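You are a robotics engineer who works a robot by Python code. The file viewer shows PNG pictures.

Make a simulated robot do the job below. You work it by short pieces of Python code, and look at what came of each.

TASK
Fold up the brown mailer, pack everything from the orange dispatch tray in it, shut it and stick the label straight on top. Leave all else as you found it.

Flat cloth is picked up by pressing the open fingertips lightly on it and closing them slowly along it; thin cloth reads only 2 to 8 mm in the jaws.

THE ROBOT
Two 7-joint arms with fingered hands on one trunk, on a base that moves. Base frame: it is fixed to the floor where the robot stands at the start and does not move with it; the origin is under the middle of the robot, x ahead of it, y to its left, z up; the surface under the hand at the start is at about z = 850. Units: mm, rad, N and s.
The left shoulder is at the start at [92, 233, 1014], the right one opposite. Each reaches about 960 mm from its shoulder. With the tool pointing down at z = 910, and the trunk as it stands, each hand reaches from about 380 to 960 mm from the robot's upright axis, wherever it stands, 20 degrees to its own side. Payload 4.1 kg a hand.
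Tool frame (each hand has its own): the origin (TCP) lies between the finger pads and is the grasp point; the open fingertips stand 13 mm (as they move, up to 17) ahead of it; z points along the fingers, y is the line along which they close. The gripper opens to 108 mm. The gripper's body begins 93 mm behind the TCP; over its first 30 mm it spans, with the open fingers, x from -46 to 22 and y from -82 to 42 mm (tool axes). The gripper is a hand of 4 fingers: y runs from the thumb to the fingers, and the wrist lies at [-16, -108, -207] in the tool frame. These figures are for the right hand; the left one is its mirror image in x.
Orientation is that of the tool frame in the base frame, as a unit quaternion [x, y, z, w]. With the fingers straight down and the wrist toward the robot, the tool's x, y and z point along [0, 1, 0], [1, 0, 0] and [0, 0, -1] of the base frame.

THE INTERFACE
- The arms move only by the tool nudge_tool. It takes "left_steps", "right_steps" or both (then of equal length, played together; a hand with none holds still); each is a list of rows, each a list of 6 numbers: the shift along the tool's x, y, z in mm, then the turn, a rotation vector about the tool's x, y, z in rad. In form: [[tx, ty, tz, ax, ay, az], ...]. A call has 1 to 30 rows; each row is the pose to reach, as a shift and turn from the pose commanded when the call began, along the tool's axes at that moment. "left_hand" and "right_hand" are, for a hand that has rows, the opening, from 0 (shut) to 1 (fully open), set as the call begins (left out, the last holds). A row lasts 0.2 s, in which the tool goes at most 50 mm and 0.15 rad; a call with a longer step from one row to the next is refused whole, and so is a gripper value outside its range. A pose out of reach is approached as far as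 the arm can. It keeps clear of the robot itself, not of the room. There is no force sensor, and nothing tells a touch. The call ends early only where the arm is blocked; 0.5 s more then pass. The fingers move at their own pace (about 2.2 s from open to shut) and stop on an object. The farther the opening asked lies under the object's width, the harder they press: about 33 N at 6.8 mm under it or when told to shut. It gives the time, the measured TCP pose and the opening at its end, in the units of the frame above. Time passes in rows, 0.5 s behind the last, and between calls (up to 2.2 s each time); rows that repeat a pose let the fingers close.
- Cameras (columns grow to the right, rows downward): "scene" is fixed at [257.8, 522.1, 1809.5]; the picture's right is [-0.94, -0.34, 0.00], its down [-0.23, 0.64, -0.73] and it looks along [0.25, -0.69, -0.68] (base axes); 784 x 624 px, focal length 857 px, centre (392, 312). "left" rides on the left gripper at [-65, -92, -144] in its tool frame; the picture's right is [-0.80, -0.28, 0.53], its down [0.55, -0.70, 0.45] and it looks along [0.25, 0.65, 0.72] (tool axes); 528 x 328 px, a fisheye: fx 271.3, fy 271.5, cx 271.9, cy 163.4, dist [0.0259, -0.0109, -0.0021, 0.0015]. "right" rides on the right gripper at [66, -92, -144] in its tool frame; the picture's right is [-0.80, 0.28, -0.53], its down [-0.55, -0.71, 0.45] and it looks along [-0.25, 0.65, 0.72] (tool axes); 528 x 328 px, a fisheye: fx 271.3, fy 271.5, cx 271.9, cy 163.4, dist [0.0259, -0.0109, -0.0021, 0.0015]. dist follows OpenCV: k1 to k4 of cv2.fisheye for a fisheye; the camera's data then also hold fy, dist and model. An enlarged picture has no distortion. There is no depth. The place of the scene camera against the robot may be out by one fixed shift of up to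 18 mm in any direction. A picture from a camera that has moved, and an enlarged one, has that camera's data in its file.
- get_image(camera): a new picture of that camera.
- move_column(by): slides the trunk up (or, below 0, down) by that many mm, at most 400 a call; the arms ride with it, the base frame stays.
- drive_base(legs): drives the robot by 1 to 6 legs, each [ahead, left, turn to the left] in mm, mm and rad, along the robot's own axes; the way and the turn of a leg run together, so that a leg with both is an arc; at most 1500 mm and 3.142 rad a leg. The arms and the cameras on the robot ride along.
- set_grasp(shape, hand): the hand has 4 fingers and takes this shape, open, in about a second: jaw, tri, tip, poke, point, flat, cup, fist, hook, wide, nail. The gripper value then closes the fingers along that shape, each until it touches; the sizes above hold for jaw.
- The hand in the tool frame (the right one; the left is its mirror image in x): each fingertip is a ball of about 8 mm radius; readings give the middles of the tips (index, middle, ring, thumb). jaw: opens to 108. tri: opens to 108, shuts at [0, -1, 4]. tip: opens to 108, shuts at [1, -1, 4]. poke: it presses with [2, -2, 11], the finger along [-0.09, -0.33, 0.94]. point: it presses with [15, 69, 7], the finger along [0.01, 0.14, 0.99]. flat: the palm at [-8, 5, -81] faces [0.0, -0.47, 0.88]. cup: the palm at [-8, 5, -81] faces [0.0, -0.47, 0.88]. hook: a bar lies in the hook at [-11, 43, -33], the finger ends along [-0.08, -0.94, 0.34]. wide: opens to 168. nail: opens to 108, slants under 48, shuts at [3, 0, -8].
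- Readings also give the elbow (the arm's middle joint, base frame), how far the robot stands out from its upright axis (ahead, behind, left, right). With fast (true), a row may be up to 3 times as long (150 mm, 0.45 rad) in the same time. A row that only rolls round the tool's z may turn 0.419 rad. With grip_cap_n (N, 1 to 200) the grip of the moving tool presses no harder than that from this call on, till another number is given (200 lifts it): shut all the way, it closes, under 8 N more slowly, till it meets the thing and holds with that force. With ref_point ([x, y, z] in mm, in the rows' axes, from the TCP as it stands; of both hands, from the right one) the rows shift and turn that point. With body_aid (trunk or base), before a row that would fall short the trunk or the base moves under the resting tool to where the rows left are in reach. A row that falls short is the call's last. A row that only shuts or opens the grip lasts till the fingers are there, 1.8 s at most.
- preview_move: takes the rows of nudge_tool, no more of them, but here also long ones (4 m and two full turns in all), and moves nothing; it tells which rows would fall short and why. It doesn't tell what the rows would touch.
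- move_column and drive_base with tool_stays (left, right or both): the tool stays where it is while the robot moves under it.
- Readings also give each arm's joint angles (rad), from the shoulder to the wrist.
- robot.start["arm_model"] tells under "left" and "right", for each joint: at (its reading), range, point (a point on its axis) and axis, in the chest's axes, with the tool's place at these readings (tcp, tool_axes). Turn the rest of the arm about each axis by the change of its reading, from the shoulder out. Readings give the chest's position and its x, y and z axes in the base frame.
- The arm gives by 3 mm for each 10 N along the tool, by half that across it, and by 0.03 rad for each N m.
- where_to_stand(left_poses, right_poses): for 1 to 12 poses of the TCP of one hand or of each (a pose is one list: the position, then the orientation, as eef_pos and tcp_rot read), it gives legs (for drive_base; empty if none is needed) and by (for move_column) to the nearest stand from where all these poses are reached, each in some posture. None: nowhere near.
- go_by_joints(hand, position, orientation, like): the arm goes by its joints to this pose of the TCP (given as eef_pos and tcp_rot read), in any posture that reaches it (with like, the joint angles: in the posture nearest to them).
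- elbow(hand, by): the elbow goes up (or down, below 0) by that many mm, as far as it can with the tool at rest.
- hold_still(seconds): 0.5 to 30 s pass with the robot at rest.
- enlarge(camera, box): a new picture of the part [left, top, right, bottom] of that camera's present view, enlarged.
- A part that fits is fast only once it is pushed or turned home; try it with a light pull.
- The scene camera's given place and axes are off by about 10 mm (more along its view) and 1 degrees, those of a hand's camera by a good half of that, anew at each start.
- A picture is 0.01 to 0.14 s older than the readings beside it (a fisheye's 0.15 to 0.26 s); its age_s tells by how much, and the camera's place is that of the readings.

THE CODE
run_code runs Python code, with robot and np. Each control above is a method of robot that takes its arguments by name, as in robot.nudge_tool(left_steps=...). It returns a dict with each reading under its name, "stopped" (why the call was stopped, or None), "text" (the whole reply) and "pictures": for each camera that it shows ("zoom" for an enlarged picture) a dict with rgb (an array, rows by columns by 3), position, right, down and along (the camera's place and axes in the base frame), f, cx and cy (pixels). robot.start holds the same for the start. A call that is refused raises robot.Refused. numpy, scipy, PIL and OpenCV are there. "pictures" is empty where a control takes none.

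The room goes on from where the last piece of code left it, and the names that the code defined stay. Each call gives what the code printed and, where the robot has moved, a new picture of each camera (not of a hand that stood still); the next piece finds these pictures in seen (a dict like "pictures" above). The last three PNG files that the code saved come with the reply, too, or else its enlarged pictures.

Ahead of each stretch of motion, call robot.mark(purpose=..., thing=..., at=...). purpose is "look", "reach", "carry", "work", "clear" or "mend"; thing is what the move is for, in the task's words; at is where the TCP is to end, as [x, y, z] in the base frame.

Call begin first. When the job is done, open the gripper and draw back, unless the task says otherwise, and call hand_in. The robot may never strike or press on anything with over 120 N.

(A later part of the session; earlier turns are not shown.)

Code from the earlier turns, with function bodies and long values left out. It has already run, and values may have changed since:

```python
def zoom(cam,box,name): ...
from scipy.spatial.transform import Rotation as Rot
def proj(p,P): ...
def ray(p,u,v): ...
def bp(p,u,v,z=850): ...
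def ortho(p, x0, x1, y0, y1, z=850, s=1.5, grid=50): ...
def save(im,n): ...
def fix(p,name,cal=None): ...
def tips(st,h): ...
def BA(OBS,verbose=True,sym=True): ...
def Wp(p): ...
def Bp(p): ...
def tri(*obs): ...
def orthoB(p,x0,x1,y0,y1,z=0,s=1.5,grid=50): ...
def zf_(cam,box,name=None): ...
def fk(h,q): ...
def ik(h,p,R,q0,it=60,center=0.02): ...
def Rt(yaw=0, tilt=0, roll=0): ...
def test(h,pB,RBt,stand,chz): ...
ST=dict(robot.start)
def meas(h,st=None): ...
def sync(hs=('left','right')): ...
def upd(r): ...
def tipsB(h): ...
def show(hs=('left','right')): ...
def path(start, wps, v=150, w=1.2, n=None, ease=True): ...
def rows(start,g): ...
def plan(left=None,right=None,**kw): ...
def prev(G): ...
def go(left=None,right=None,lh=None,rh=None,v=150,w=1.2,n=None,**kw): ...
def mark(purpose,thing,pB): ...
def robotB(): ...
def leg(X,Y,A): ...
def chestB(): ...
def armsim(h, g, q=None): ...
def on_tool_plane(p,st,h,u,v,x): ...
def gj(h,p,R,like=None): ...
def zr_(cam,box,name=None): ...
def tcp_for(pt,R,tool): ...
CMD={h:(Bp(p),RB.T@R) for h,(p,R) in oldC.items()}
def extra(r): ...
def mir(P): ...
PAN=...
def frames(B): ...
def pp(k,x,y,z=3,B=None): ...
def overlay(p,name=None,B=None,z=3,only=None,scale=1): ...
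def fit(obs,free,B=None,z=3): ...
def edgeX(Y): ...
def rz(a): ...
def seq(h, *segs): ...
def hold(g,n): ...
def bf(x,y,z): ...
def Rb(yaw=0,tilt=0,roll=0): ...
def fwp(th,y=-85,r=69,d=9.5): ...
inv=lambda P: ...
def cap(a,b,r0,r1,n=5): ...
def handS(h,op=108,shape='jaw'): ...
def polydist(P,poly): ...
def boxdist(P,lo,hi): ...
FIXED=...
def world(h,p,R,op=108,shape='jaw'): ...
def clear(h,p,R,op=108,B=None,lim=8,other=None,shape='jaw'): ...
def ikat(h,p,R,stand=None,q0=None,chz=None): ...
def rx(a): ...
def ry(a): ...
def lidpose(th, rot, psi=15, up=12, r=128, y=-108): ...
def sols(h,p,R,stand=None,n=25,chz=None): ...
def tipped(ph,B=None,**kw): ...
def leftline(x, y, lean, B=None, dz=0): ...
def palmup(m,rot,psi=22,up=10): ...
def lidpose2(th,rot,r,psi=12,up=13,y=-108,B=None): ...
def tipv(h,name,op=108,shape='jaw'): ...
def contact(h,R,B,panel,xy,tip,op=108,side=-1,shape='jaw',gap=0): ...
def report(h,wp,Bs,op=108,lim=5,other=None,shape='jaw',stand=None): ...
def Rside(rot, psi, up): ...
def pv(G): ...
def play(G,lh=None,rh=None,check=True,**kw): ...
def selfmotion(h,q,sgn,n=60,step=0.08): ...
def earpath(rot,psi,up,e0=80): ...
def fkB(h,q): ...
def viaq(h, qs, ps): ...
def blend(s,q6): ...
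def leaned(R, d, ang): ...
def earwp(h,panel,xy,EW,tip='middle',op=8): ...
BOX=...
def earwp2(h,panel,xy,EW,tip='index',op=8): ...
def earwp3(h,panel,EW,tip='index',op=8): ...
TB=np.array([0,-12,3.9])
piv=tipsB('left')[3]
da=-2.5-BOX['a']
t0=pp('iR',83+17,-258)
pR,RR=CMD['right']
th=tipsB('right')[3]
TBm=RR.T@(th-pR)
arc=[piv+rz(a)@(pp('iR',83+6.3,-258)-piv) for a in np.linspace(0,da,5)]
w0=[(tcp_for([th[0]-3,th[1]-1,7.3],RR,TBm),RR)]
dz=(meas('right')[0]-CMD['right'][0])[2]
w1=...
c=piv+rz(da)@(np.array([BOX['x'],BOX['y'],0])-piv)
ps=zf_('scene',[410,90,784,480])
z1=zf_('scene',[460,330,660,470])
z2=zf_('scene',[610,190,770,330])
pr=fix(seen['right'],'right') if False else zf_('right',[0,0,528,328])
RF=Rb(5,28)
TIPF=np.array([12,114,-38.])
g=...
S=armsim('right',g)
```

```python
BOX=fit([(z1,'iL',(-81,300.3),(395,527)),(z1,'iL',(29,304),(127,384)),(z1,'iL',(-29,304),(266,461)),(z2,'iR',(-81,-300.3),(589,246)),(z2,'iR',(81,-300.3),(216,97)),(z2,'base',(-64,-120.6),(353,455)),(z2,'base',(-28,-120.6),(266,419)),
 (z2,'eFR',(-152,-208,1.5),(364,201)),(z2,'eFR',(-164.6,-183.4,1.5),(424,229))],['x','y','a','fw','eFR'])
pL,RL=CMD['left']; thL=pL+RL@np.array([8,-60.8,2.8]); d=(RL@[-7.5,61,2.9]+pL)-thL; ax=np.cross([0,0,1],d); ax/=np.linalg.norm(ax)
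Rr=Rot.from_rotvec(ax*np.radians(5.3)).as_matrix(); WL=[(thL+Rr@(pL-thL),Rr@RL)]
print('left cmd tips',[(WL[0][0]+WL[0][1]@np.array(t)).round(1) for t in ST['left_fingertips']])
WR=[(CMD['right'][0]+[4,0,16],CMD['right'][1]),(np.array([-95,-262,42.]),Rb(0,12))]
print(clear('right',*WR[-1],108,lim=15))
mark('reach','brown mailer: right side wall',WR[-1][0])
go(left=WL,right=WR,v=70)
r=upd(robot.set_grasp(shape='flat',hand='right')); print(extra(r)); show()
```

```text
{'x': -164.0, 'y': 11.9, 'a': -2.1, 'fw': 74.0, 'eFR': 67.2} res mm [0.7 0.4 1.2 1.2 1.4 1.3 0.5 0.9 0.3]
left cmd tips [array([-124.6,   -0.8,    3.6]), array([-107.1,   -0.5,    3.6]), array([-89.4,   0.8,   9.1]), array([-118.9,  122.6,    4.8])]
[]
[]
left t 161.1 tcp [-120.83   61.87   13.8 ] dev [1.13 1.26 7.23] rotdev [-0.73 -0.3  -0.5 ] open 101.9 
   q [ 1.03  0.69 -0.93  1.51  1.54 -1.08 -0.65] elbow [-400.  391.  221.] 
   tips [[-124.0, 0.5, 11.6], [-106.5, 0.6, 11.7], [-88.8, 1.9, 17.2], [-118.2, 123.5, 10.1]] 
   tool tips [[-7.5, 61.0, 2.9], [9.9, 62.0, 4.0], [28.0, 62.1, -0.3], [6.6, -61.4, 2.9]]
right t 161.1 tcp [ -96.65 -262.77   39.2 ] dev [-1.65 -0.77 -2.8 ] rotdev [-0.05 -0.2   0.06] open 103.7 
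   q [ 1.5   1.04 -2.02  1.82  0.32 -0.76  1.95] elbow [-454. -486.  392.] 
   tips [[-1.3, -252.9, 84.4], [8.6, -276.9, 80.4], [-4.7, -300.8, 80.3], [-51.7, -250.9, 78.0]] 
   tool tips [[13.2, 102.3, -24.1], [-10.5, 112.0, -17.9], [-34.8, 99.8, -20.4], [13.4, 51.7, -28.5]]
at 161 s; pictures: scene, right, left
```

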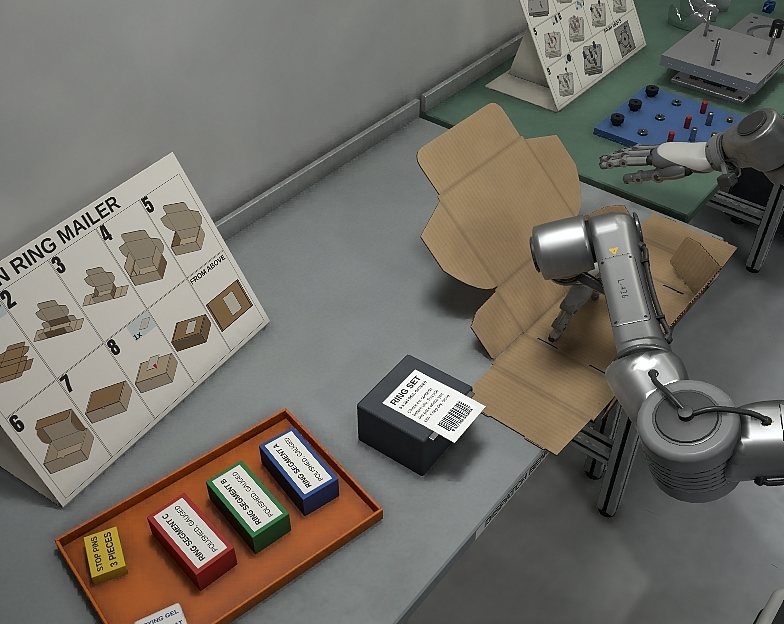

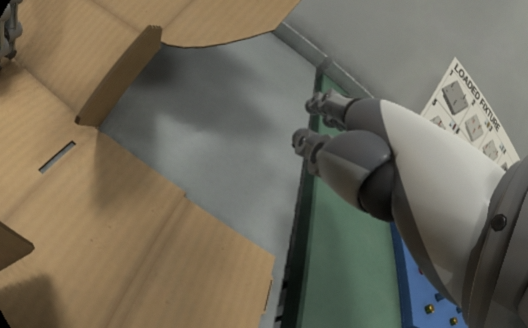

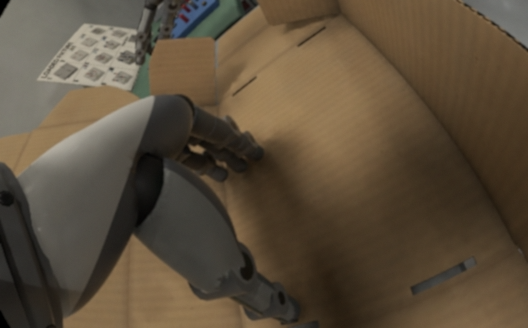

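```python
sync(['right'])
handS0=handS
FT={'index':(13.2,102.3,-24.1),'middle':(-10.5,112,-17.9),'ring':(-34.8,99.8,-20.4),'thumb':(13.4,51.7,-28.5)}
def handS(h,op=108,shape='jaw'):
    S=handS0('right',op,'jaw')
    if shape=='flat':
        for nm,x0 in(('index',12),('middle',-10),('ring',-32)):
            m=np.array([x0,33,-86.]); t=np.array(FT[nm]); S[nm]=np.array(cap(m,t,11,8,9)[:-1],float); S[nm+'tip']=np.array([(*t,8)])
        t=np.array(FT['thumb']); S['thumb']=np.array(cap((0,-29,-93),t,17,8,9)[:-1],float); S['thumbtip']=np.array([(*t,8)])
    if h=='left':
        for v in S.values(): v[:,0]*=-1
    return S
IF=np.array(FT['index'])
def wallpt(side,phi,r,x,off=9.5):
    a=np.radians(phi); return bf(x,side*(127.4+r*np.cos(a)+off*np.sin(a)),1.5+r*np.sin(a)-off*np.cos(a))
def fp(pt,yaw,tilt,roll=0): R=Rb(yaw,tilt,roll); return tcp_for(pt,R,IF),R
A=[fp(bf(-20,-250,62),0,26),fp(bf(-105,-215,38),-6,34),fp(bf(-116,-196,-10),-12,36)]
A2=[fp(bf(-100,-194,-18),-12,36),fp(bf(-74,-193,-16),-12,36)]
LW=[(0,-74,-12),(20,-72,-6),(45,-48,8),(70,-28,18),(97,-15,25)]
Lf=[fp(wallpt(-1,ph,66,x),yw,36) for ph,x,yw in LW]
for (p,R),ph in zip(A+A2+Lf,[0]*5+[l[0] for l in LW]):
    B=dict(BOX,oR=ph,eFR=max(68,ph),eBR=max(76,ph)); print(ph,p.round(),clear('right',p,R,shape='flat',B=B,lim=7,other=world('left',*meas('left'))))
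g1=seq('right',(A+A2,dict(v=170))); g2=path(g1[-1],Lf,v=90)
S=armsim('right',g1+g2)
for (p,R),(q,e1,e2,P) in list(zip(g1+g2,S))[::3]: print(p.round(),q.round(2),round(e1,1),P[3].round())
print(len(g1),len(g2),pv({'right':g1+g2}))
```

```text
0 [-275. -247.   -5.] []
0 [-349. -202.  -39.] []
0 [-357. -176.  -90.] []
0 [-341. -174.  -98.] []
0 [-315. -174.  -96.] ['index/oR 6', 'middle/oR 6', 'middle/sR 6', 'middle/iR 6']
0 [-315. -175.  -88.] ['index/oR -2', 'indextip/oR 0', 'middle/oR -1', 'middle/sR -2', 'middle/iR -2', 'middletip/oR 3', 'middletip/sR 0', 'middletip/iR -1', 'ringtip/iR 4']
20 [-313. -181.  -64.] ['index/oR -2', 'indextip/oR 0', 'middle/oR 5', 'middle/sR 4', 'middle/iR 5']
45 [-285. -187.  -38.] ['index/oR 0', 'index/sR 5', 'indextip/oR 0']
70 [-260. -177.  -19.] ['index/eFR 5', 'index/oR 3', 'indextip/eFR -2', 'indextip/oR 0']
97 [-242. -155.  -11.] ['index/oR 5', 'indextip/eFR 7', 'indextip/oR 0']
[-110. -263.   37.] [ 1.42  1.07 -1.92  1.86  0.29 -0.81  1.9 ] 0.0 [-461. -498.  375.]
[-215. -256.   14.] [ 1.06  1.18 -1.71  2.15 -0.1  -1.12  1.95] 0.0 [-522. -548.  300.]
[-315. -231.  -17.] [ 0.69  1.08 -1.61  2.28 -0.51 -1.45  1.92] 0.0 [-574. -549.  196.]
[-357. -176.  -89.] [ 0.35  0.71 -1.45  2.04 -0.83 -1.63  1.81] 0.0 [-636. -465.   51.]
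[-315. -175.  -89.] [ 0.28  0.65 -1.25  1.96 -0.83 -1.47  1.7 ] 0.0 [-653. -446.   31.]
[-288. -187.  -41.] [ 0.31  0.87 -1.16  2.09 -0.72 -1.07  1.63] 0.0 [-652. -514.   89.]
[-246. -161.  -13.] [ 0.43  0.95 -1.12  2.03 -0.6  -0.7   1.59] 0.0 [-617. -531.  129.]
12 8 (True, 'every row is in reach')
at 163 s; pictures: scene, right
```

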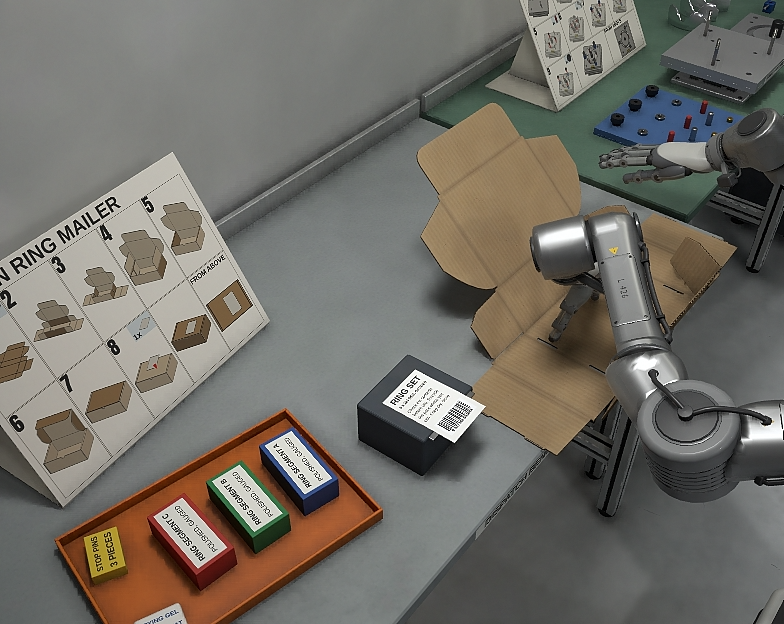

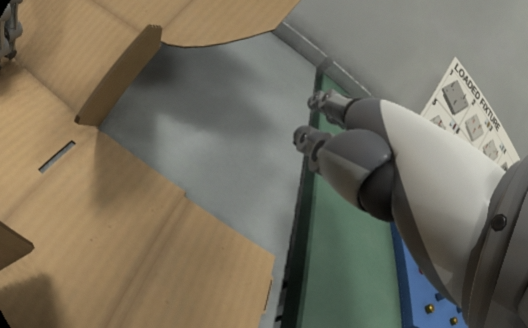

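```python
print(FIXED)
bad=[(i,clear('right',p,R,shape='flat',lim=5,other=world('left',*meas('left')))) for i,(p,R) in enumerate(g1)]
bad=[b for b in bad if b[1]]; print(bad)
if not any(int(s.split()[-1])<2 for b in bad for s in b[1]):
    mark('reach','brown mailer: right side wall',g1[-1][0]); play({'right':g1}); show(['right'])
    print('tips box',[inv(t).round(1) for t in tipsB('right')])
    pr=zf_('right',[60,0,460,300]); overlay(pr,'c.png'); z2=zf_('scene',[610,190,784,350],'b.png')
```

```text
{'table': ((-222, -305, -40), (480, 1200, 0)), 'green': ((-154, -1200, -40), (480, -322, 0)), 'disp': ((-102, 341, 0), (7, 457, 76)), 'label': ((-135, 360, 75), (-20, 437, 77))}
[]
right t 167.2 tcp [-314.88 -175.11  -96.9 ] dev [-0.2  -0.69 -1.27] rotdev [ 0.09  0.22 -0.09] open 0.0 
   q [ 0.71  0.73 -1.79  2.   -0.58 -1.77  2.1 ] elbow [-532. -457.  117.] 
   tips [[-245.3, -179.4, -15.3], [-239.3, -206.7, -13.0], [-255.9, -226.7, -14.1], [-286.9, -168.3, -42.4]] 
   tool tips [[12.9, 103.3, -26.1], [-12.1, 114.8, -20.7], [-35.6, 105.1, -26.4], [13.5, 52.5, -29.4]]
tips box [array([ -74.3, -194.1,  -15.3]), array([ -67.3, -221.2,  -13. ]), array([ -83.2, -241.8,  -14.1]), array([-116.4, -184.5,  -42.4])]
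at 168 s; pictures: scene, right, c.png, b.png
```

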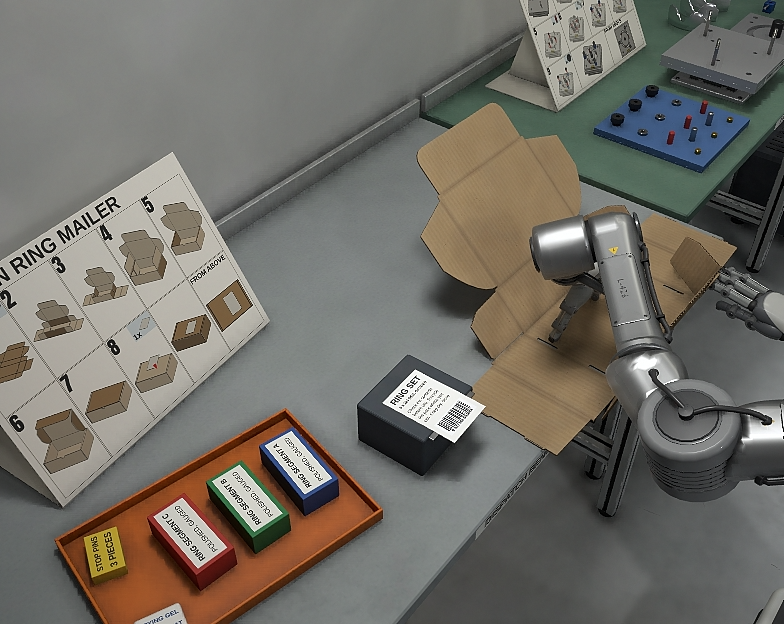

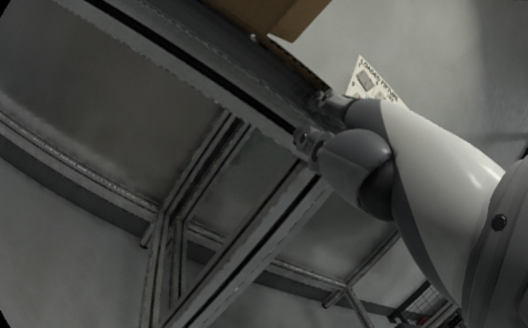

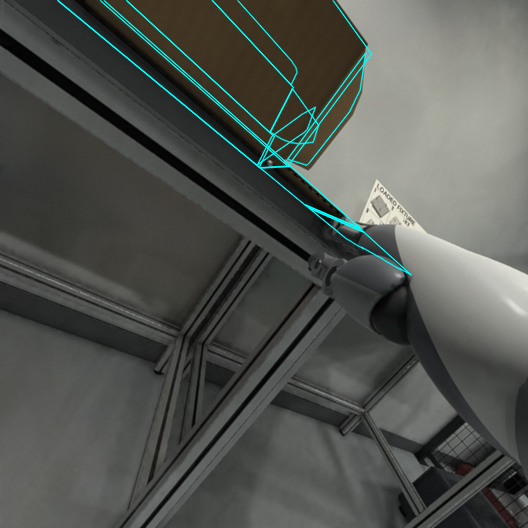

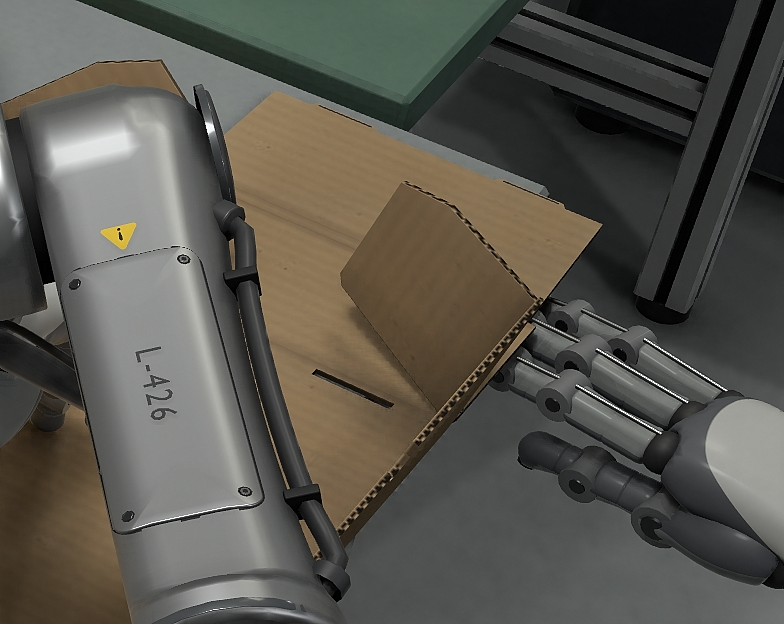

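```python
IF=np.array([12.9,103.3,-26.1]); FT.update(index=(12.9,103.3,-26.1),middle=(-12.1,114.8,-20.7),ring=(-35.6,105.1,-26.4))
LW=[(0,-75,-12),(20,-73,-6),(45,-48,8),(70,-28,18),(97,-15,25)]
Lf=[fp(wallpt(-1,ph,66,x),yw,36) for ph,x,yw in LW]
g2=path(CMD['right'],Lf,v=75)
mark('work','brown mailer: fold the right side wall up',g2[-1][0]); play({'right':g2}); show()
print('tips box',[inv(t).round(1) for t in tipsB('right')])
B=dict(BOX,oR=97,eFR=110,eBR=100)
ps=zf_('scene',[520,130,784,380]); overlay(ps,'s.png',B); pl=zf_('left',[130,0,528,250]); overlay(pl,'l.png',B); pr=zf_('right',[60,0,460,300]); overlay(pr,'c.png',B)
```

```text
left t 170.9 tcp [-120.29   61.83   14.3 ] dev [1.66 1.22 7.73] rotdev [-0.7  -0.41 -0.61] open 100.2 
   q [ 1.04  0.69 -0.93  1.5   1.54 -1.08 -0.65] elbow [-400.  387.  220.] 
   tips [[-123.9, 0.1, 11.5], [-107.2, 2.1, 11.9], [-88.4, 1.8, 17.8], [-116.7, 119.5, 11.6]] 
   tool tips [[-7.9, 61.3, 3.5], [8.9, 60.4, 4.2], [28.0, 62.1, -0.3], [7.3, -57.4, 2.1]]
right t 170.9 tcp [-240.98 -156.43  -14.3 ] dev [ 0.49 -1.74 -0.63] rotdev [ 0.35 -0.01 -0.15] open 0.0 
   q [ 1.03  1.06 -1.85  1.99 -0.78 -0.92  2.22] elbow [-504. -526.  264.] 
   tips [[-182.6, -118.8, 74.0], [-162.2, -135.6, 70.0], [-163.1, -162.8, 68.8], [-223.0, -134.6, 40.5]] 
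   tool tips [[12.6, 107.3, -30.9], [-10.9, 114.9, -20.5], [-35.6, 105.1, -26.4], [13.5, 52.5, -29.4]]
tips box [array([ -13.8, -131.3,   74. ]), array([   7.2, -147.4,   70. ]), array([   7.2, -174.6,   68.8]), array([ -53.6, -148.5,   40.5])]
at 171 s; pictures: scene, right, s.png, l.png, c.png
```

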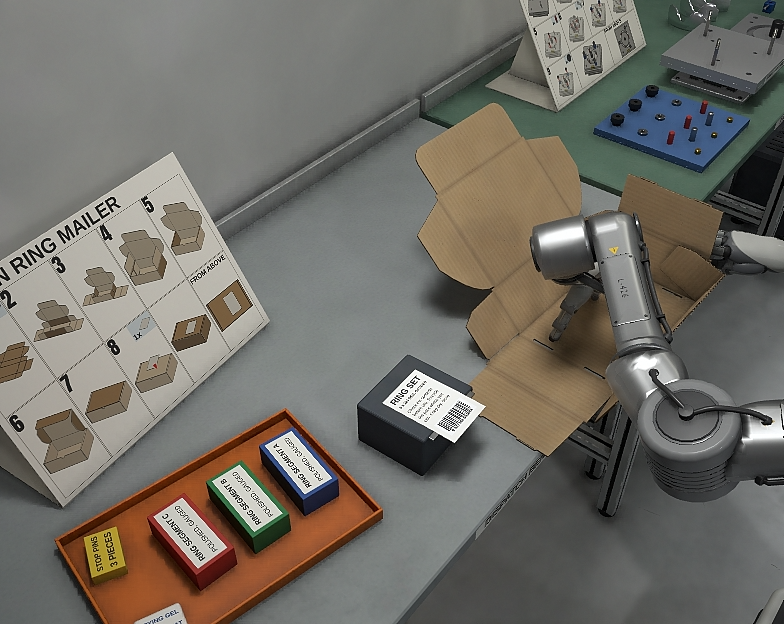

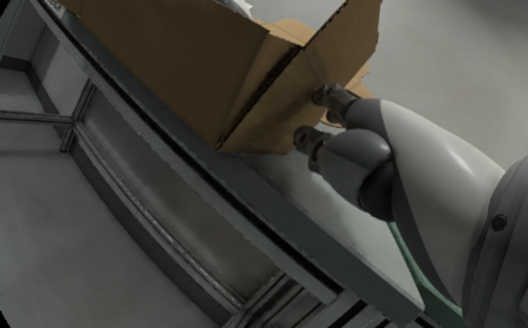

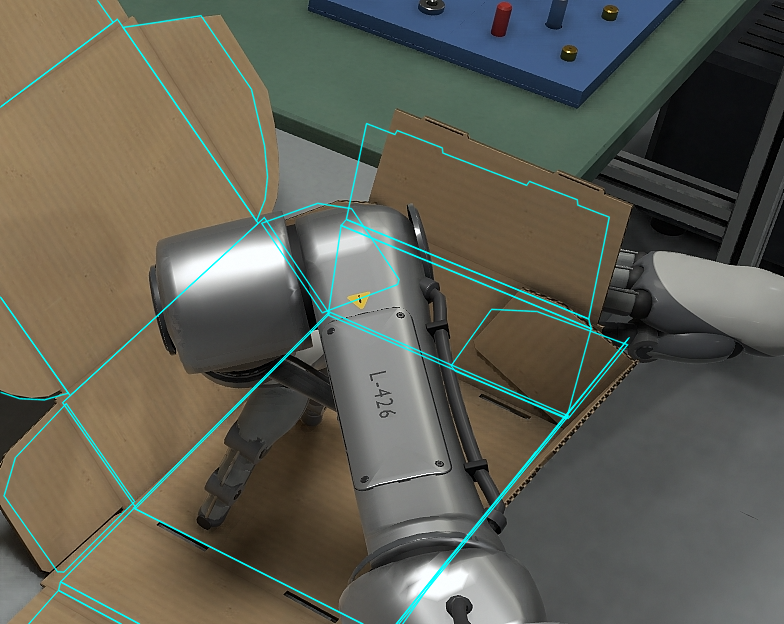

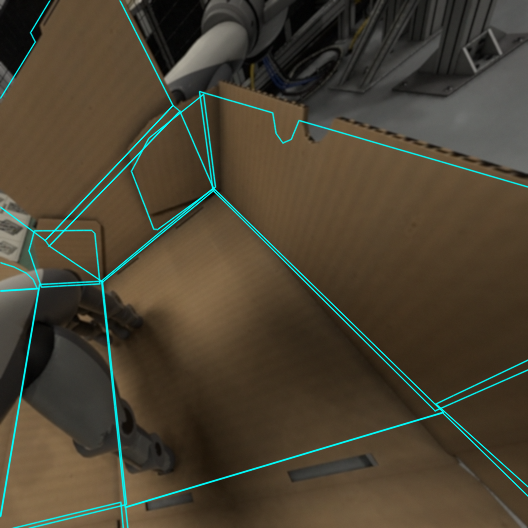

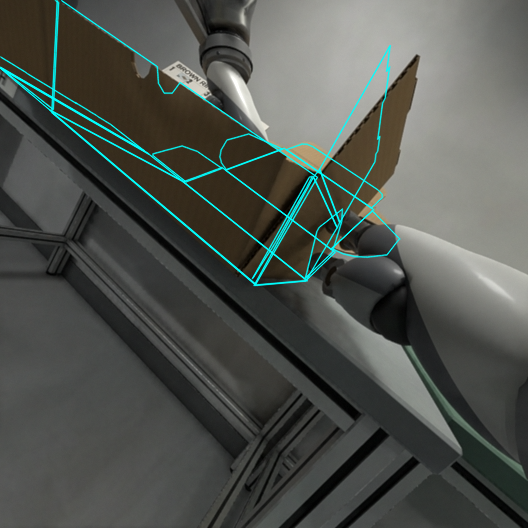

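```python
B=fit([(ps,'iR',(-81,-300.3,1.5),(631,205)),(ps,'iR',(81,-300.3,1.5),(396,110)),(ps,'base',(64,120.6),(158,524)),(ps,'base',(28,120.6),(207,548)),(ps,'base',(-28,120.6),(285,594)),(ps,'base',(-64,120.6),(337,620)),
 (ps,'base',(-28,-120.6),(481,396)),(ps,'base',(-64,-120.6),(529,417)),(ps,'fw',(-170.2,-126,1.5),(637,362)),(ps,'eFR',(-152,-208,1.5),(524,290)),(ps,'eFR',(-92,-204,3),(476,355)),
 (pr,'iR',(-81,-300.3,1.5),(418,55)),(pr,'base',(-88.3,-127.4,0),(254,281)),(pr,'fw',(-159,0,1.5),(141,77))],['x','y','a','fw','eFR','oR','iR','roll'],dict(BOX,oR=88,eFR=90,eBR=90,fw=65))
overlay(ps,'s.png',B); overlay(pl,'l.png',B)
pl2=zf_('left',[170,20,330,140],'l2.png')
Bs=BOX; BOX=B; print([inv(t).round(1) for t in tipsB('right')],[inv(t).round(1) for t in tipsB('left')])
```

```text
{'x': -163.6, 'y': 19.6, 'a': -4.6, 'fw': 68.1, 'eFR': 91.6, 'oR': 73.6, 'iR': 25.9, 'roll': -0.7} res mm [ 1.1  1.2  2.6  1.4  2.8  1.6  2.9  1.4  3.3  3.5  5.5  0.9 10.6  2.3]
[array([  -7.9, -139.4,   74. ]), array([  13.8, -154.6,   70. ]), array([  15. , -181.8,   68.8]), array([ -46.9, -158.4,   40.5])] [array([ 41.1, -16.3,  11.5]), array([ 57.6, -12.9,  11.9]), array([ 76.4, -11.8,  17.8]), array([ 38.8, 103.4,  11.6])]
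at 171 s; pictures: s.png, l.png, l2.png
```

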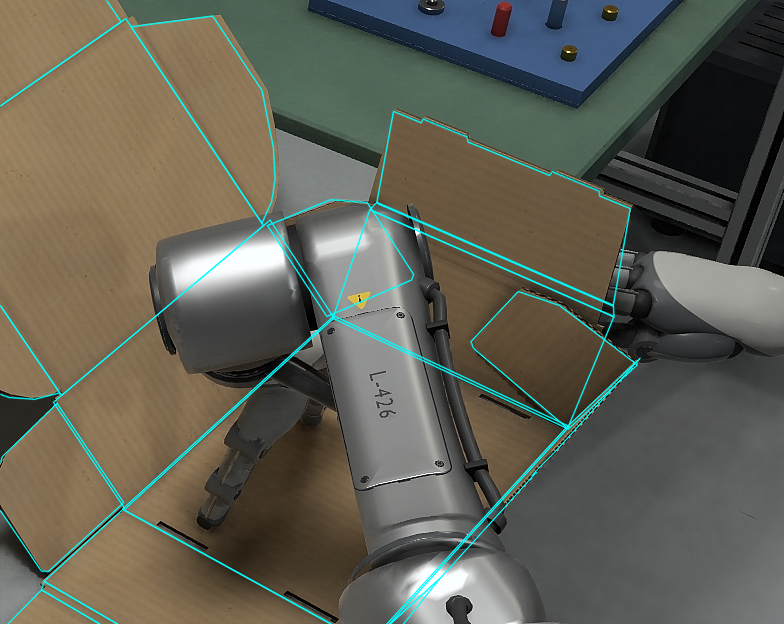

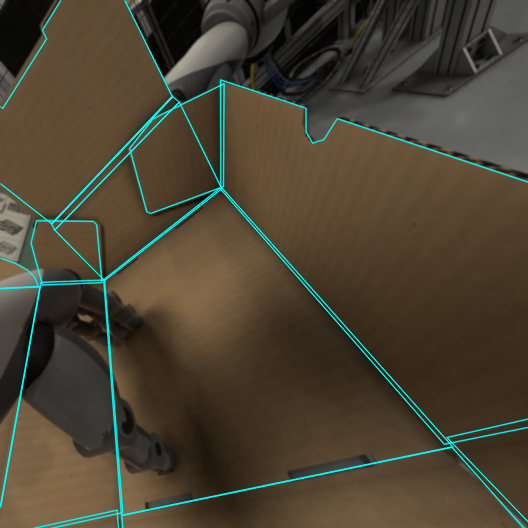

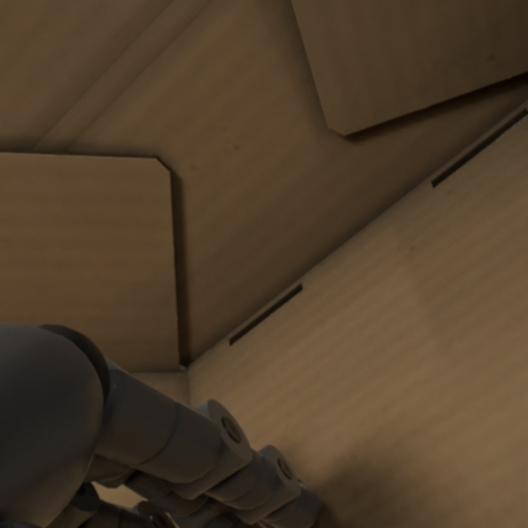

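```python
B=fit([(ps,'iR',(-81,-300.3,1.5),(631,205)),(ps,'iR',(81,-300.3,1.5),(396,110)),(ps,'base',(64,120.6),(158,524)),(ps,'base',(28,120.6),(207,548)),(ps,'base',(-28,120.6),(285,594)),(ps,'base',(-64,120.6),(337,620)),
 (ps,'base',(-28,-120.6),(481,396)),(ps,'base',(-64,-120.6),(529,417)),(ps,'fw',(-170.2,-126,1.5),(637,362)),(ps,'eFR',(-152,-208,1.5),(524,290)),(ps,'eFR',(-92,-204,3),(476,355)),
 (pr,'iR',(-81,-300.3,1.5),(418,55)),(pr,'fw',(-159,0,1.5),(141,77))],['x','y','a','fw','eFR','oR'],dict(BOX,oR=88,eFR=90,eBR=90,fw=65,iR=0,roll=0))
BOX=B
RW=[fp(wallpt(-1,65,68,-25),20,36),fp(wallpt(-1,40,70,-50),14,36),fp(bf(-108,-198,42),10,34),fp(bf(-120,-200,90),14,28)]
for (p,R),ph in zip(RW,[65,40,40,40]): print(p.round(),clear('right',p,R,shape='flat',B=dict(BOX,oR=ph),lim=7))
g=path(CMD['right'],RW,v=130); print(len(g),pv({'right':g}))
for (p,R),(q,e1,e2,P) in list(zip(g,armsim('right',g)))[::2]: print(p.round(),q.round(2),round(e1,1),P[3].round())
```

```text
{'x': -163.8, 'y': 22.7, 'a': -4.5, 'fw': 69.4, 'eFR': 87.0, 'oR': 86.2} res mm [0.9 2.2 1.4 0.4 1.6 0.6 1.9 1.9 0.5 3.5 4.8 5.7 2. ]
[-264. -170.  -23.] ['index/oR 3', 'indextip/oR 0']
[-294. -184.  -43.] ['index/oR 1', 'index/sR 3', 'indextip/oR 0']
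[-357. -186.  -37.] []
[-375. -193.   18.] []
8 (True, 'every row is in reach')
[-249. -160.  -16.] [ 0.94  1.07 -1.77  2.02 -0.75 -0.94  2.14] 0.0 [-520. -532.  245.]
[-292. -184.  -43.] [ 0.71  1.03 -1.66  2.09 -0.75 -1.17  2.01] 0.0 [-564. -537.  187.]
[-353. -186.  -38.] [ 0.52  1.02 -1.58  2.24 -0.78 -1.31  1.86] 0.0 [-609. -542.  153.]
[-374. -191.    5.] [ 0.5   1.12 -1.49  2.43 -0.63 -1.28  1.71] 0.0 [-626. -563.  178.]
at 171 s; pictures: scene
```

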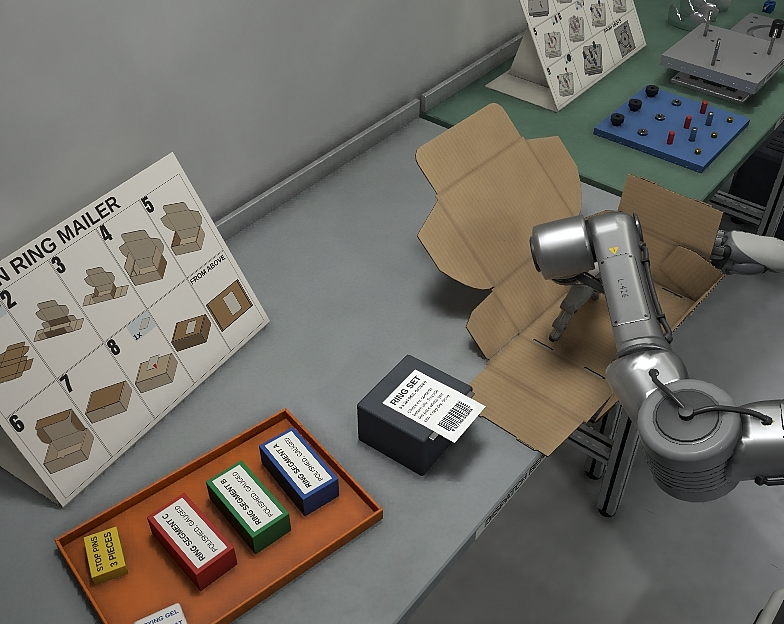

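```python
import linecache
ks=[k for k in linecache.cache if k.startswith('<') or 'piece' in k]
print(len(ks),ks[-3:],earwp3.__code__.co_filename)
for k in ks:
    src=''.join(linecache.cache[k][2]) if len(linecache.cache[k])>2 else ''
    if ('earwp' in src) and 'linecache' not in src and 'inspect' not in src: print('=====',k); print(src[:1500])
```

```text
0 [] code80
at 171 s; pictures: none, as the robot has not moved
```

```python
M_=np.diag([1,-1,1.]); MX=np.diag([-1,1,1.])
def rightline(x,y,lean,B=None,dz=0):
    B=B or BOX; p,R=leftline(x,-y,lean,dict(B,x=0,y=0,a=0,z=0,pitch=0,roll=0),dz)
    return np.array([B['x'],B['y'],0])+rz(B['a'])@M_@p, rz(B['a'])@M_@R@MX
RW=[fp(wallpt(-1,65,68,-25),26,36),fp(wallpt(-1,38,70,-55),30,36),fp(bf(-124,-200,42),38,33),fp(bf(-132,-195,120),48,24),fp(bf(-105,-150,190),58,16)]
gR=path(CMD['right'],RW,v=170)
B40=dict(BOX,oR=38,eFR=72,eBR=78)
for i,((p,R),(q,e1,e2,P)) in enumerate(zip(gR,armsim('right',gR))): print(i,p.round(),q.round(2),round(e1,1),P[3].round(),clear('right',p,R,shape='flat',B=B40,lim=7,other=world('left',*meas('left'))))
print(pv({'right':gR}))
HR=rightline(-5,-26,2); print(HR[0],clear('right',*HR,B=B40,lim=15))
# back-left ear with the flat left hand
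def firsttouch(h,p,R,B,panel,shape,op=108):
    Rp,t=frames(B)[panel]; best=None
    for k,(P,r) in world(h,p,R,op,shape).items():
        L=(P-t)@Rp; d=polydist(L,PAN[panel][3])-r; i=d.argmin()
        if best is None or d[i]<best[0]: best=(round(d[i],1),k,L[i].round())
    return best
EB=[(0,-66,8,0,0),(25,-66,8,0,8),(50,-64,8,0,14),(75,-60,8,0,12),(100,-55,10,0,4),(134,-50,12,0,-6)]
wpB=[];BsB=[]
for e_,yw,tl,rl,dw in EB:
    B=dict(B40,eBL=e_,bw=BOX['bw']+dw); w=contact('left',Rb(yw,tl,rl),B,'eBL',(88.3+52,124+(58 if e_<40 else 64)),'index',shape='flat'); wpB.append(w); BsB.append(B)
    print(e_,w[0].round(),inv(w[0]+w[1]@tipv('left','index',108,'flat')).round(),firsttouch('left',*w,B,'eBL','flat'),clear('left',*w,B=B,shape='flat',lim=10,other=world('right',*HR)))
report('left',wpB,BsB,shape='flat',lim=-9)
```

```text
0 [-249. -165.  -17.] [ 0.94  1.09 -1.77  2.   -0.79 -0.89  2.17] 0.0 [-524. -536.  250.] ['index/eFR -3', 'index/sR 5', 'index/iR 5', 'indextip/eFR 2', 'middle/oR 6', 'middle/sR 2', 'middle/iR -7', 'ring/oR 6', 'ring/sR 1', 'ring/iR -10', 'ringtip/oR 4', 'ringtip/sR 1', 'ringtip/iR 1', 'thumb/oR -8', 'thumb/sR 2', 'thumbtip/oR -8', 'palm/iR -3']
1 [-272. -188.  -33.] [ 0.82  1.15 -1.69  1.99 -0.91 -0.82  2.2 ] 0.0 [-558. -555.  239.] ['index/oR -9', 'index/sR -8', 'index/iR -6', 'indextip/oR -2', 'middle/oR -4', 'middle/sR -6', 'middle/iR -4', 'middletip/oR -8', 'middletip/sR -7', 'middletip/iR 0']
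2 [-302. -206.  -44.] [ 0.72  1.21 -1.62  1.99 -1.07 -0.71  2.28] 0.0 [-592. -573.  239.] ['index/oR 5', 'index/sR 6', 'indextip/oR 2', 'indextip/sR 7']
3 [-347. -215.  -40.] [ 0.64  1.31 -1.58  2.06 -1.18 -0.62  2.31] 0.0 [-624. -590.  254.] []
4 [-359. -221.  -25.] [ 0.63  1.38 -1.51  2.1  -1.2  -0.48  2.33] 0.0 [-639. -600.  276.] []
5 [-362. -227.   18.] [ 0.69  1.48 -1.46  2.18 -1.08 -0.31  2.26] 0.0 [-650. -608.  317.] ['ringtip/iR 5']
6 [-362. -228.   61.] [ 0.82  1.57 -1.49  2.24 -0.88 -0.18  2.12] 0.0 [-653. -609.  358.] []
7 [-352. -221.   96.] [ 1.16  1.59 -1.75  2.27 -0.64 -0.1   1.96] 0.0 [-635. -600.  399.] []
8 [-333. -207.  126.] [ 1.53  1.55 -2.04  2.25 -0.49 -0.03  1.92] 0.0 [-605. -582.  442.] []
9 [-325. -200.  136.] [ 1.64  1.52 -2.11  2.22 -0.46  0.01  1.93] 0.0 [-594. -573.  457.] []
(True, 'every row is in reach')
[-169.84   -3.34   14.38] ['index/base 10', 'index/table 13', 'indextip/base 0', 'indextip/table 3', 'middle/base 11', 'middle/table 14', 'middletip/base 1', 'middletip/table 4', 'ring/base 15', 'ringtip/base 6', 'ringtip/table 9', 'thumb/base 10', 'thumb/table 13', 'thumbtip/base 0', 'thumbtip/table 3']
0 [-22. 290. -28.] [148. 182.  13.] (np.float64(-0.2), 'index', array([144., 209.,  -9.])) ['index/eBL 0', 'indextip/table 5', 'middle/table 7', 'middletip/table 1', 'ringtip/table 5', 'thumb/table 5', 'thumb/disp -5', 'thumbtip/table 0', 'palm/disp -4', 'palm/label 2', 'flange/disp -1', 'flange/label -2']
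25 [-57. 293.   8.] [113. 183.  48.] (np.float64(-0.2), 'index', array([145., 204.,  -9.])) ['index/eBL 0', 'indextip/eBL 6', 'thumb/disp 5']
50 [-93. 285.  28.] [ 82. 172.  69.] (np.float64(0.0), 'indextip', array([140., 188.,  -8.])) ['index/eBL 2', 'indextip/eBL 0']
75 [-112.  261.   38.] [ 71. 150.  78.] (np.float64(-0.0), 'indextip', array([140., 188.,  -8.])) ['index/eBL 6', 'indextip/eBL 0', 'middletip/eBL 8']
100 [-115.  229.   40.] [ 78. 122.  84.] (np.float64(0.0), 'indextip', array([140., 188.,  -8.])) ['index/eBL 9', 'indextip/eBL 0', 'middletip/eBL 0']
134 [-106.  192.   32.] [96. 92. 79.] (np.float64(-0.3), 'middletip', array([160., 170.,  -8.])) ['indextip/eBL 8', 'middletip/eBL 0']
[-22. 290. -28.] [ 1.1  0.6 -0.5  0.6  1.7 -1.3 -1.3] err 0 [-387.  373.  226.] []
[-57. 293.   8.] [ 0.9  0.8 -0.5  1.1  1.7 -1.3 -1. ] err 0 [-431.  440.  206.] []
[-93. 285.  28.] [ 0.8  0.9 -0.5  1.4  1.7 -1.2 -0.8] err 0 [-465.  480.  200.] []
[-112.  261.   38.] [ 0.8  0.9 -0.6  1.6  1.6 -1.1 -0.6] err 0 [-482.  496.  199.] []
[-115.  229.   40.] [ 0.7  0.9 -0.6  1.7  1.5 -1.  -0.4] err 0 [-487.  496.  192.] []
[-106.  192.   32.] [ 0.7  0.9 -0.7  1.7  1.3 -0.9 -0.2] err 0 [-481.  483.  179.] []
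at 171 s; pictures: scene
```

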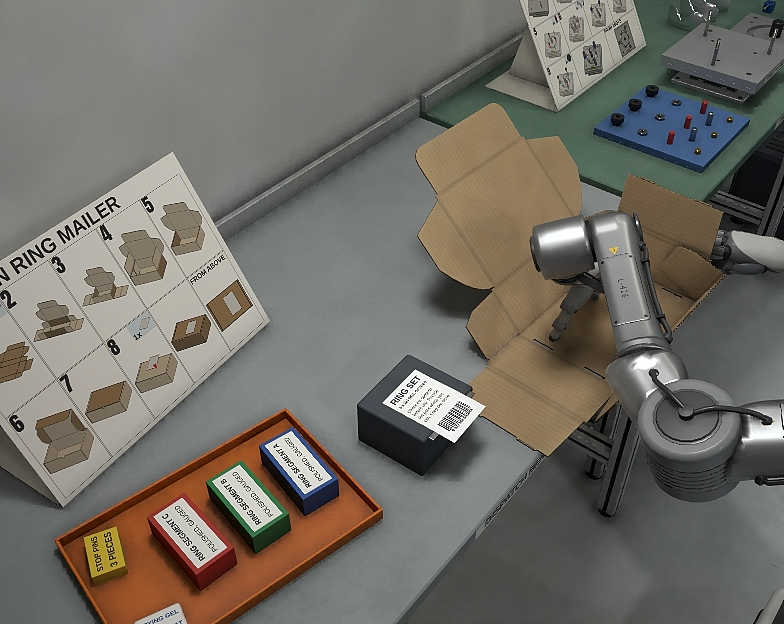

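```python
OPL=62
OT=world('right',*HR)
EW=[(0,10,-10,0,62,68),(25,10,-6,8,60,68),(50,5,0,14,56,66),(75,-2,0,12,54,64),(100,-12,0,4,52,62),(134,-24,0,-6,52,62)]
Bsave=dict(BOX); BOX.update(oR=38,eFR=72,eBR=78)
wpB,BsB=earwp3('left','eBL',EW,op=OPL)
for w,B in zip(wpB,BsB): print(B['eBL'],w[0].round(),inv(w[0]+w[1]@tipv('left','index',OPL)).round(),firsttouch('left',*w,B,'eBL','jaw',OPL),clear('left',*w,OPL,B,12,OT))
report('left',wpB,BsB,OPL,lim=-9)
EF=[(0,10,42,0,33,69),(25,-5,42,4,33,69),(52,-20,38,5,34,68),(78,-32,28,2,38,68),(103,-42,18,-1,42,68),(130,-48,8,-4,45,68)]
BOX.update(eBL=72)
wpF,BsF=earwp3('left','eFL',EF,op=8)
for w,B in zip(wpF,BsF): print(B['eFL'],w[0].round(),inv(w[0]+w[1]@tipv('left','index',8)).round(),firsttouch('left',*w,B,'eFL','jaw',8),clear('left',*w,8,B,10,OT))
report('left',wpF,BsF,8,lim=-9)
BOX.update(eBL=0)
```

```text
0 [-39. 208.  39.] [148. 192.  28.] (np.float64(-0.6), 'index', array([166., 192.,  -7.])) ['index/eBL -1', 'indextip/eBL 10', 'middle/eBL 8', 'middletip/eBL 9']
25 [-71. 211.  64.] [117. 193.  56.] (np.float64(-0.5), 'index', array([165., 196.,  -6.])) ['index/eBL -1', 'indextip/eBL 8']
50 [-102.  204.   74.] [ 87. 180.  70.] (np.float64(-0.1), 'index', array([161., 198.,  -8.])) ['index/eBL 0', 'indextip/eBL 8']
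75 [-116.  184.   83.] [ 73. 154.  79.] (np.float64(-0.3), 'index', array([158., 199.,  -9.])) ['index/eBL 0', 'indextip/eBL 4']
100 [-109.  158.   86.] [ 79. 123.  82.] (np.float64(-0.0), 'indextip', array([140., 186.,  -8.])) ['index/eBL 0', 'indextip/eBL 0']
134 [-86. 128.  78.] [100.  88.  74.] (np.float64(0.0), 'indextip', array([140., 186.,  -8.])) ['index/eBL 5', 'indextip/eBL 0', 'middle/eBL 11', 'middletip/eBL 9']
[-39. 208.  39.] [ 1.1  0.8 -1.1  1.4  0.9 -1.3  1. ] err 0 [-394.  411.  259.] []
[-71. 211.  64.] [ 1.2  0.9 -1.2  1.7  0.9 -1.2  1.2] err 0 [-411.  450.  288.] []
[-102.  204.   74.] [ 1.1  1.  -1.2  1.9  0.8 -1.2  1.3] err 0 [-432.  479.  293.] []
[-116.  184.   83.] [ 1.1  1.  -1.2  1.9  0.8 -1.2  1.2] err 0 [-433.  482.  301.] []
[-109.  158.   86.] [ 1.2  1.  -1.2  1.9  0.9 -1.1  1. ] err 0 [-424.  471.  302.] []
[-86. 128.  78.] [ 1.2  0.9 -1.2  1.7  1.  -1.   0.7] err 0 [-407.  446.  293.] []
0 [-274.  232.   23.] [-113.  193.   27.] (np.float64(-0.5), 'middle', array([-147.,  212.,   -8.])) ['index/eFL 5', 'indextip/eFL 5', 'middle/eFL -1', 'middletip/eFL 8']
25 [-236.  229.   34.] [-78. 191.  39.] (np.float64(0.0), 'indextip', array([-121.,  193.,   -8.])) ['index/eFL 1', 'indextip/eFL 0', 'middle/eFL 1', 'middletip/eFL 7']
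52 [-208.  212.   43.] [-51. 173.  47.] (np.float64(0.0), 'indextip', array([-122.,  192.,   -8.])) ['index/eFL 1', 'indextip/eFL 0', 'middle/eFL 5']
78 [-195.  187.   56.] [-39. 147.  58.] (np.float64(-0.2), 'index', array([-147.,  195.,   -9.])) ['index/eFL 0', 'indextip/eFL 0', 'middle/eFL 9']
103 [-196.  158.   66.] [-40. 118.  66.] (np.float64(0.0), 'indextip', array([-130.,  192.,   -8.])) ['index/eFL 0', 'indextip/eFL 0']
130 [-211.  129.   69.] [-54.  88.  67.] (np.float64(0.0), 'indextip', array([-133.,  192.,   -8.])) ['index/eFL 2', 'indextip/eFL 0']
[-274.  232.   23.] [-0.1  0.4 -0.4  2.2 -0.7 -0.9  0.9] err 0 [-769.  360.  -28.] []
[-236.  229.   34.] [-0.   0.6 -0.5  2.2 -0.4 -0.7  1. ] err 0 [-720.  453.   17.] []
[-208.  212.   43.] [ 0.1  0.9 -0.6  2.1 -0.1 -0.5  1. ] err 0 [-656.  524.   92.] []
[-195.  187.   56.] [ 0.5  1.1 -0.9  2.1  0.3 -0.5  0.9] err 0 [-576.  560.  197.] []
[-196.  158.   66.] [ 0.9  1.2 -1.2  2.1  0.7 -0.5  0.7] err 0 [-515.  551.  279.] []
[-211.  129.   69.] [ 1.1  1.2 -1.3  2.1  1.  -0.6  0.5] err 0 [-475.  525.  308.] []
at 171 s; pictures: none, as the robot has not moved
```

```python
mark('clear','brown mailer: right side wall',gR[-1][0]); play({'right':gR})
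r=upd(robot.set_grasp(shape='jaw',hand='right')); print(extra(r)); show()
ps=zf_('scene',[440,90,784,480]); overlay(ps,'s.png'); pl=zf_('left',[130,0,528,250]); overlay(pl,'l.png'); pr=zf_('right',[0,0,528,328]); overlay(pr,'c.png')
```

```text
[]
left t 175.2 tcp [-119.88   59.86   14.2 ] dev [ 2.07 -0.75  7.63] rotdev [-0.72 -0.3  -0.61] open 104.2 
   q [ 1.03  0.69 -0.93  1.5   1.54 -1.07 -0.66] elbow [-401.  387.  223.] 
   tips [[-123.5, -1.9, 11.4], [-105.3, -1.8, 12.5], [-87.9, -0.2, 17.6], [-116.7, 120.6, 11.3]] 
   tool tips [[-7.9, 61.3, 3.5], [10.3, 62.4, 3.7], [28.0, 62.1, -0.3], [7.0, -60.5, 2.2]]
right t 175.2 tcp [-325.83 -202.25  136.4 ] dev [-1.08 -1.97 -0.04] rotdev [0.23 0.07 0.23] open 104.5 
   q [ 1.51  1.52 -1.87  2.14 -1.02  0.14  2.51] elbow [-596. -582.  445.] 
   tips [[-296.7, -147.6, 152.2], [-279.9, -157.2, 150.6], [-266.0, -168.6, 155.4], [-352.9, -249.8, 117.1]] 
   tool tips [[8.9, 63.3, 1.9], [-10.3, 65.0, 4.0], [-28.2, 65.4, -1.0], [-6.4, -57.6, 3.4]]
at 175 s; pictures: scene, right, s.png, l.png, c.png
```

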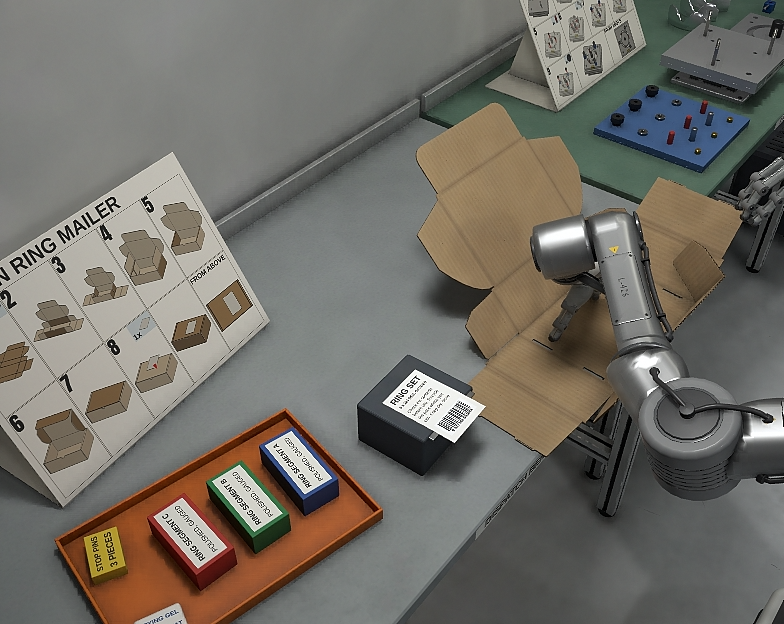

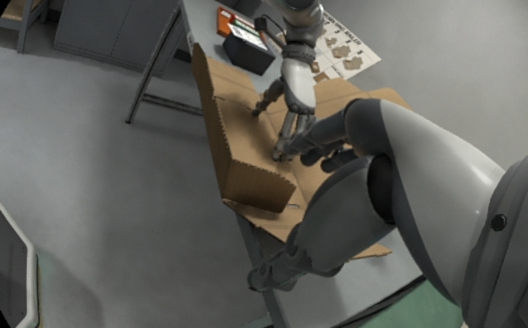

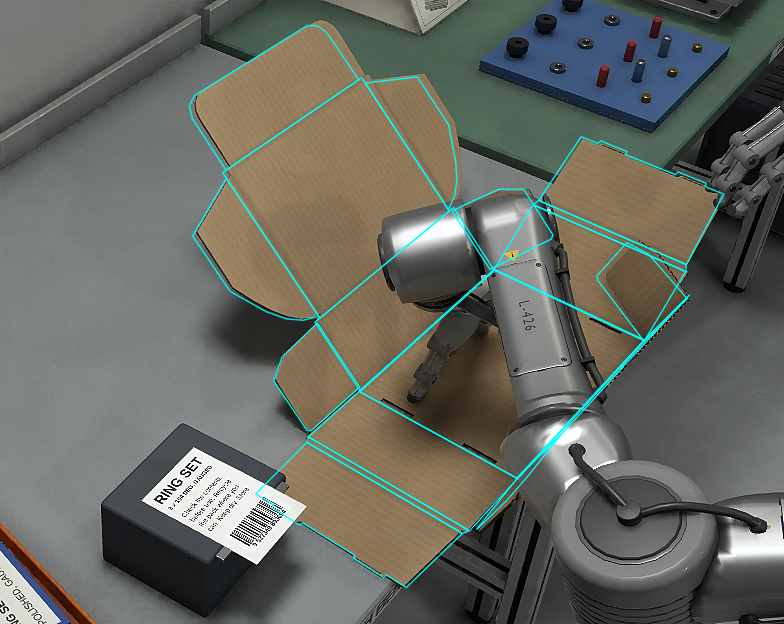

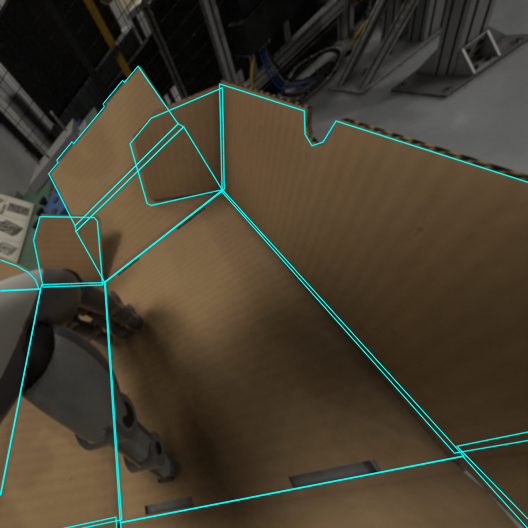

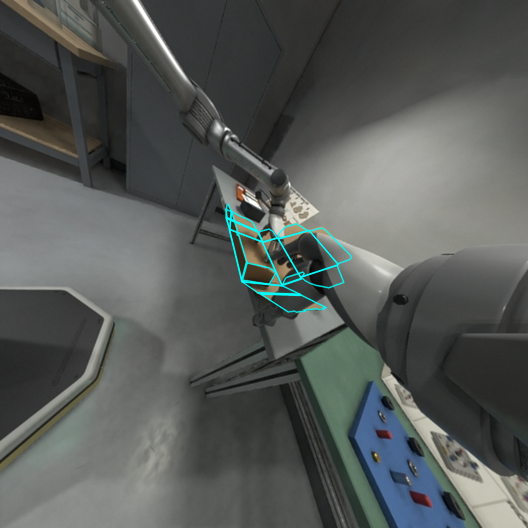

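```python
BOX=fit([(ps,'iR',(-81,-300.3,1.5),(724,196)),(ps,'iR',(81,-300.3,1.5),(584,138)),(ps,'iL',(-81,300.3),(406,586)),(ps,'dR',(307.4,-191.5),(424,74)),(ps,'dL',(307.4,191.5),(196,236)),(ps,'lid',(340.7,117.5),(226,173)),(ps,'lid',(340.7,-117.5),(364,77)),(ps,'eFR',(-152,-208,1.5),(637,240)),(ps,'fw',(-170.2,-126,1.5),(690,297)),(ps,'eBL',(152,208),(276,381))],['x','y','a','fw','eFR','oR','bw'])
sync(['right'])
HR=rightline(-5,-26,2); OT=world('right',*HR)
wpB,BsB=earwp3('left','eBL',EW,op=OPL)
pL,RL=CMD['left']; s0=(wpB[0][0]+[7,2,0],wpB[0][1])
gl=seq('left',([(pL+[-2,0,40],RL),(np.array([-108,130,92.]),Rb(-55,-3)),(np.array([-55,205,100.]),Rb(-5,-8)),(s0[0]+[0,2,40],s0[1]),s0],dict(v=190)))
gr=seq('right',([(np.array([-290,-165,165.]),Rb(70,9)),(np.array([-200,-70,160.]),Rb(85,3)),(HR[0]+[0,0,70],HR[1]),(HR[0]+[0,0,6],HR[1])],dict(n=len(gl)-2)),([rightline(-5,-26,2,dz=-8)],dict(n=3)))
n=max(len(gl),len(gr)); gl+= [gl[-1]]*(n-len(gl))
for i in range(n): print(i,gl[i][0].round(),gr[i][0].round(),clear('left',*gl[i],108 if i<3 else OPL,lim=6,other=world('right',*gr[i])),clear('right',*gr[i],lim=6) if i<n-4 else '')
print(pv({'left':gl,'right':gr})); print(armsim('right',gr)[-1][0],armsim('left',gl)[-1][0])
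```

```text
{'x': -165.6, 'y': 23.1, 'a': -4.7, 'fw': 70.3, 'eFR': 63.1, 'oR': 37.6, 'bw': 43.2} res mm [1.7 1.1 1.9 3.7 1.3 2.  2.3 0.8 1.3 0.9]
0 [-123.   61.   22.] [-320. -196.  143.] [] []
1 [-124.   61.   52.] [-303. -178.  160.] [] []
2 [-121.   78.   71.] [-283. -157.  165.] [] []
3 [-115.  105.   85.] [-259. -135.  164.] [] []
4 [-108.  129.   92.] [-235. -112.  163.] [] []
5 [-102.  144.   94.] [-213.  -88.  162.] [] []
6 [-95. 159.  96.] [-198.  -66.  159.] [] []
7 [-86. 173.  98.] [-186.  -41.  145.] [] []
8 [-78. 185.  99.] [-177.  -17.  119.] [] []
9 [-68. 195. 100.] [-172.   -3.   90.] [] []
10 [-58. 203. 100.] [-172.   -3.   61.] [] []
11 [-47. 208.  97.] [-172.   -3.   32.] [] []
12 [-35. 212.  84.] [-172.   -3.   20.] [] 
13 [-34. 211.  56.] [-172.   -3.   16.] ['indextip/eBL 5'] 
14 [-34. 210.  40.] [-172.   -3.   11.] [] 
15 [-34. 210.  40.] [-172.   -3.    6.] [] 
(True, 'every row is in reach')
[ 1.45  0.64 -1.78  1.27 -0.8   0.53  2.16] [ 1.14  0.78 -1.14  1.4   0.96 -1.23  1.02]
at 175 s; pictures: scene
```

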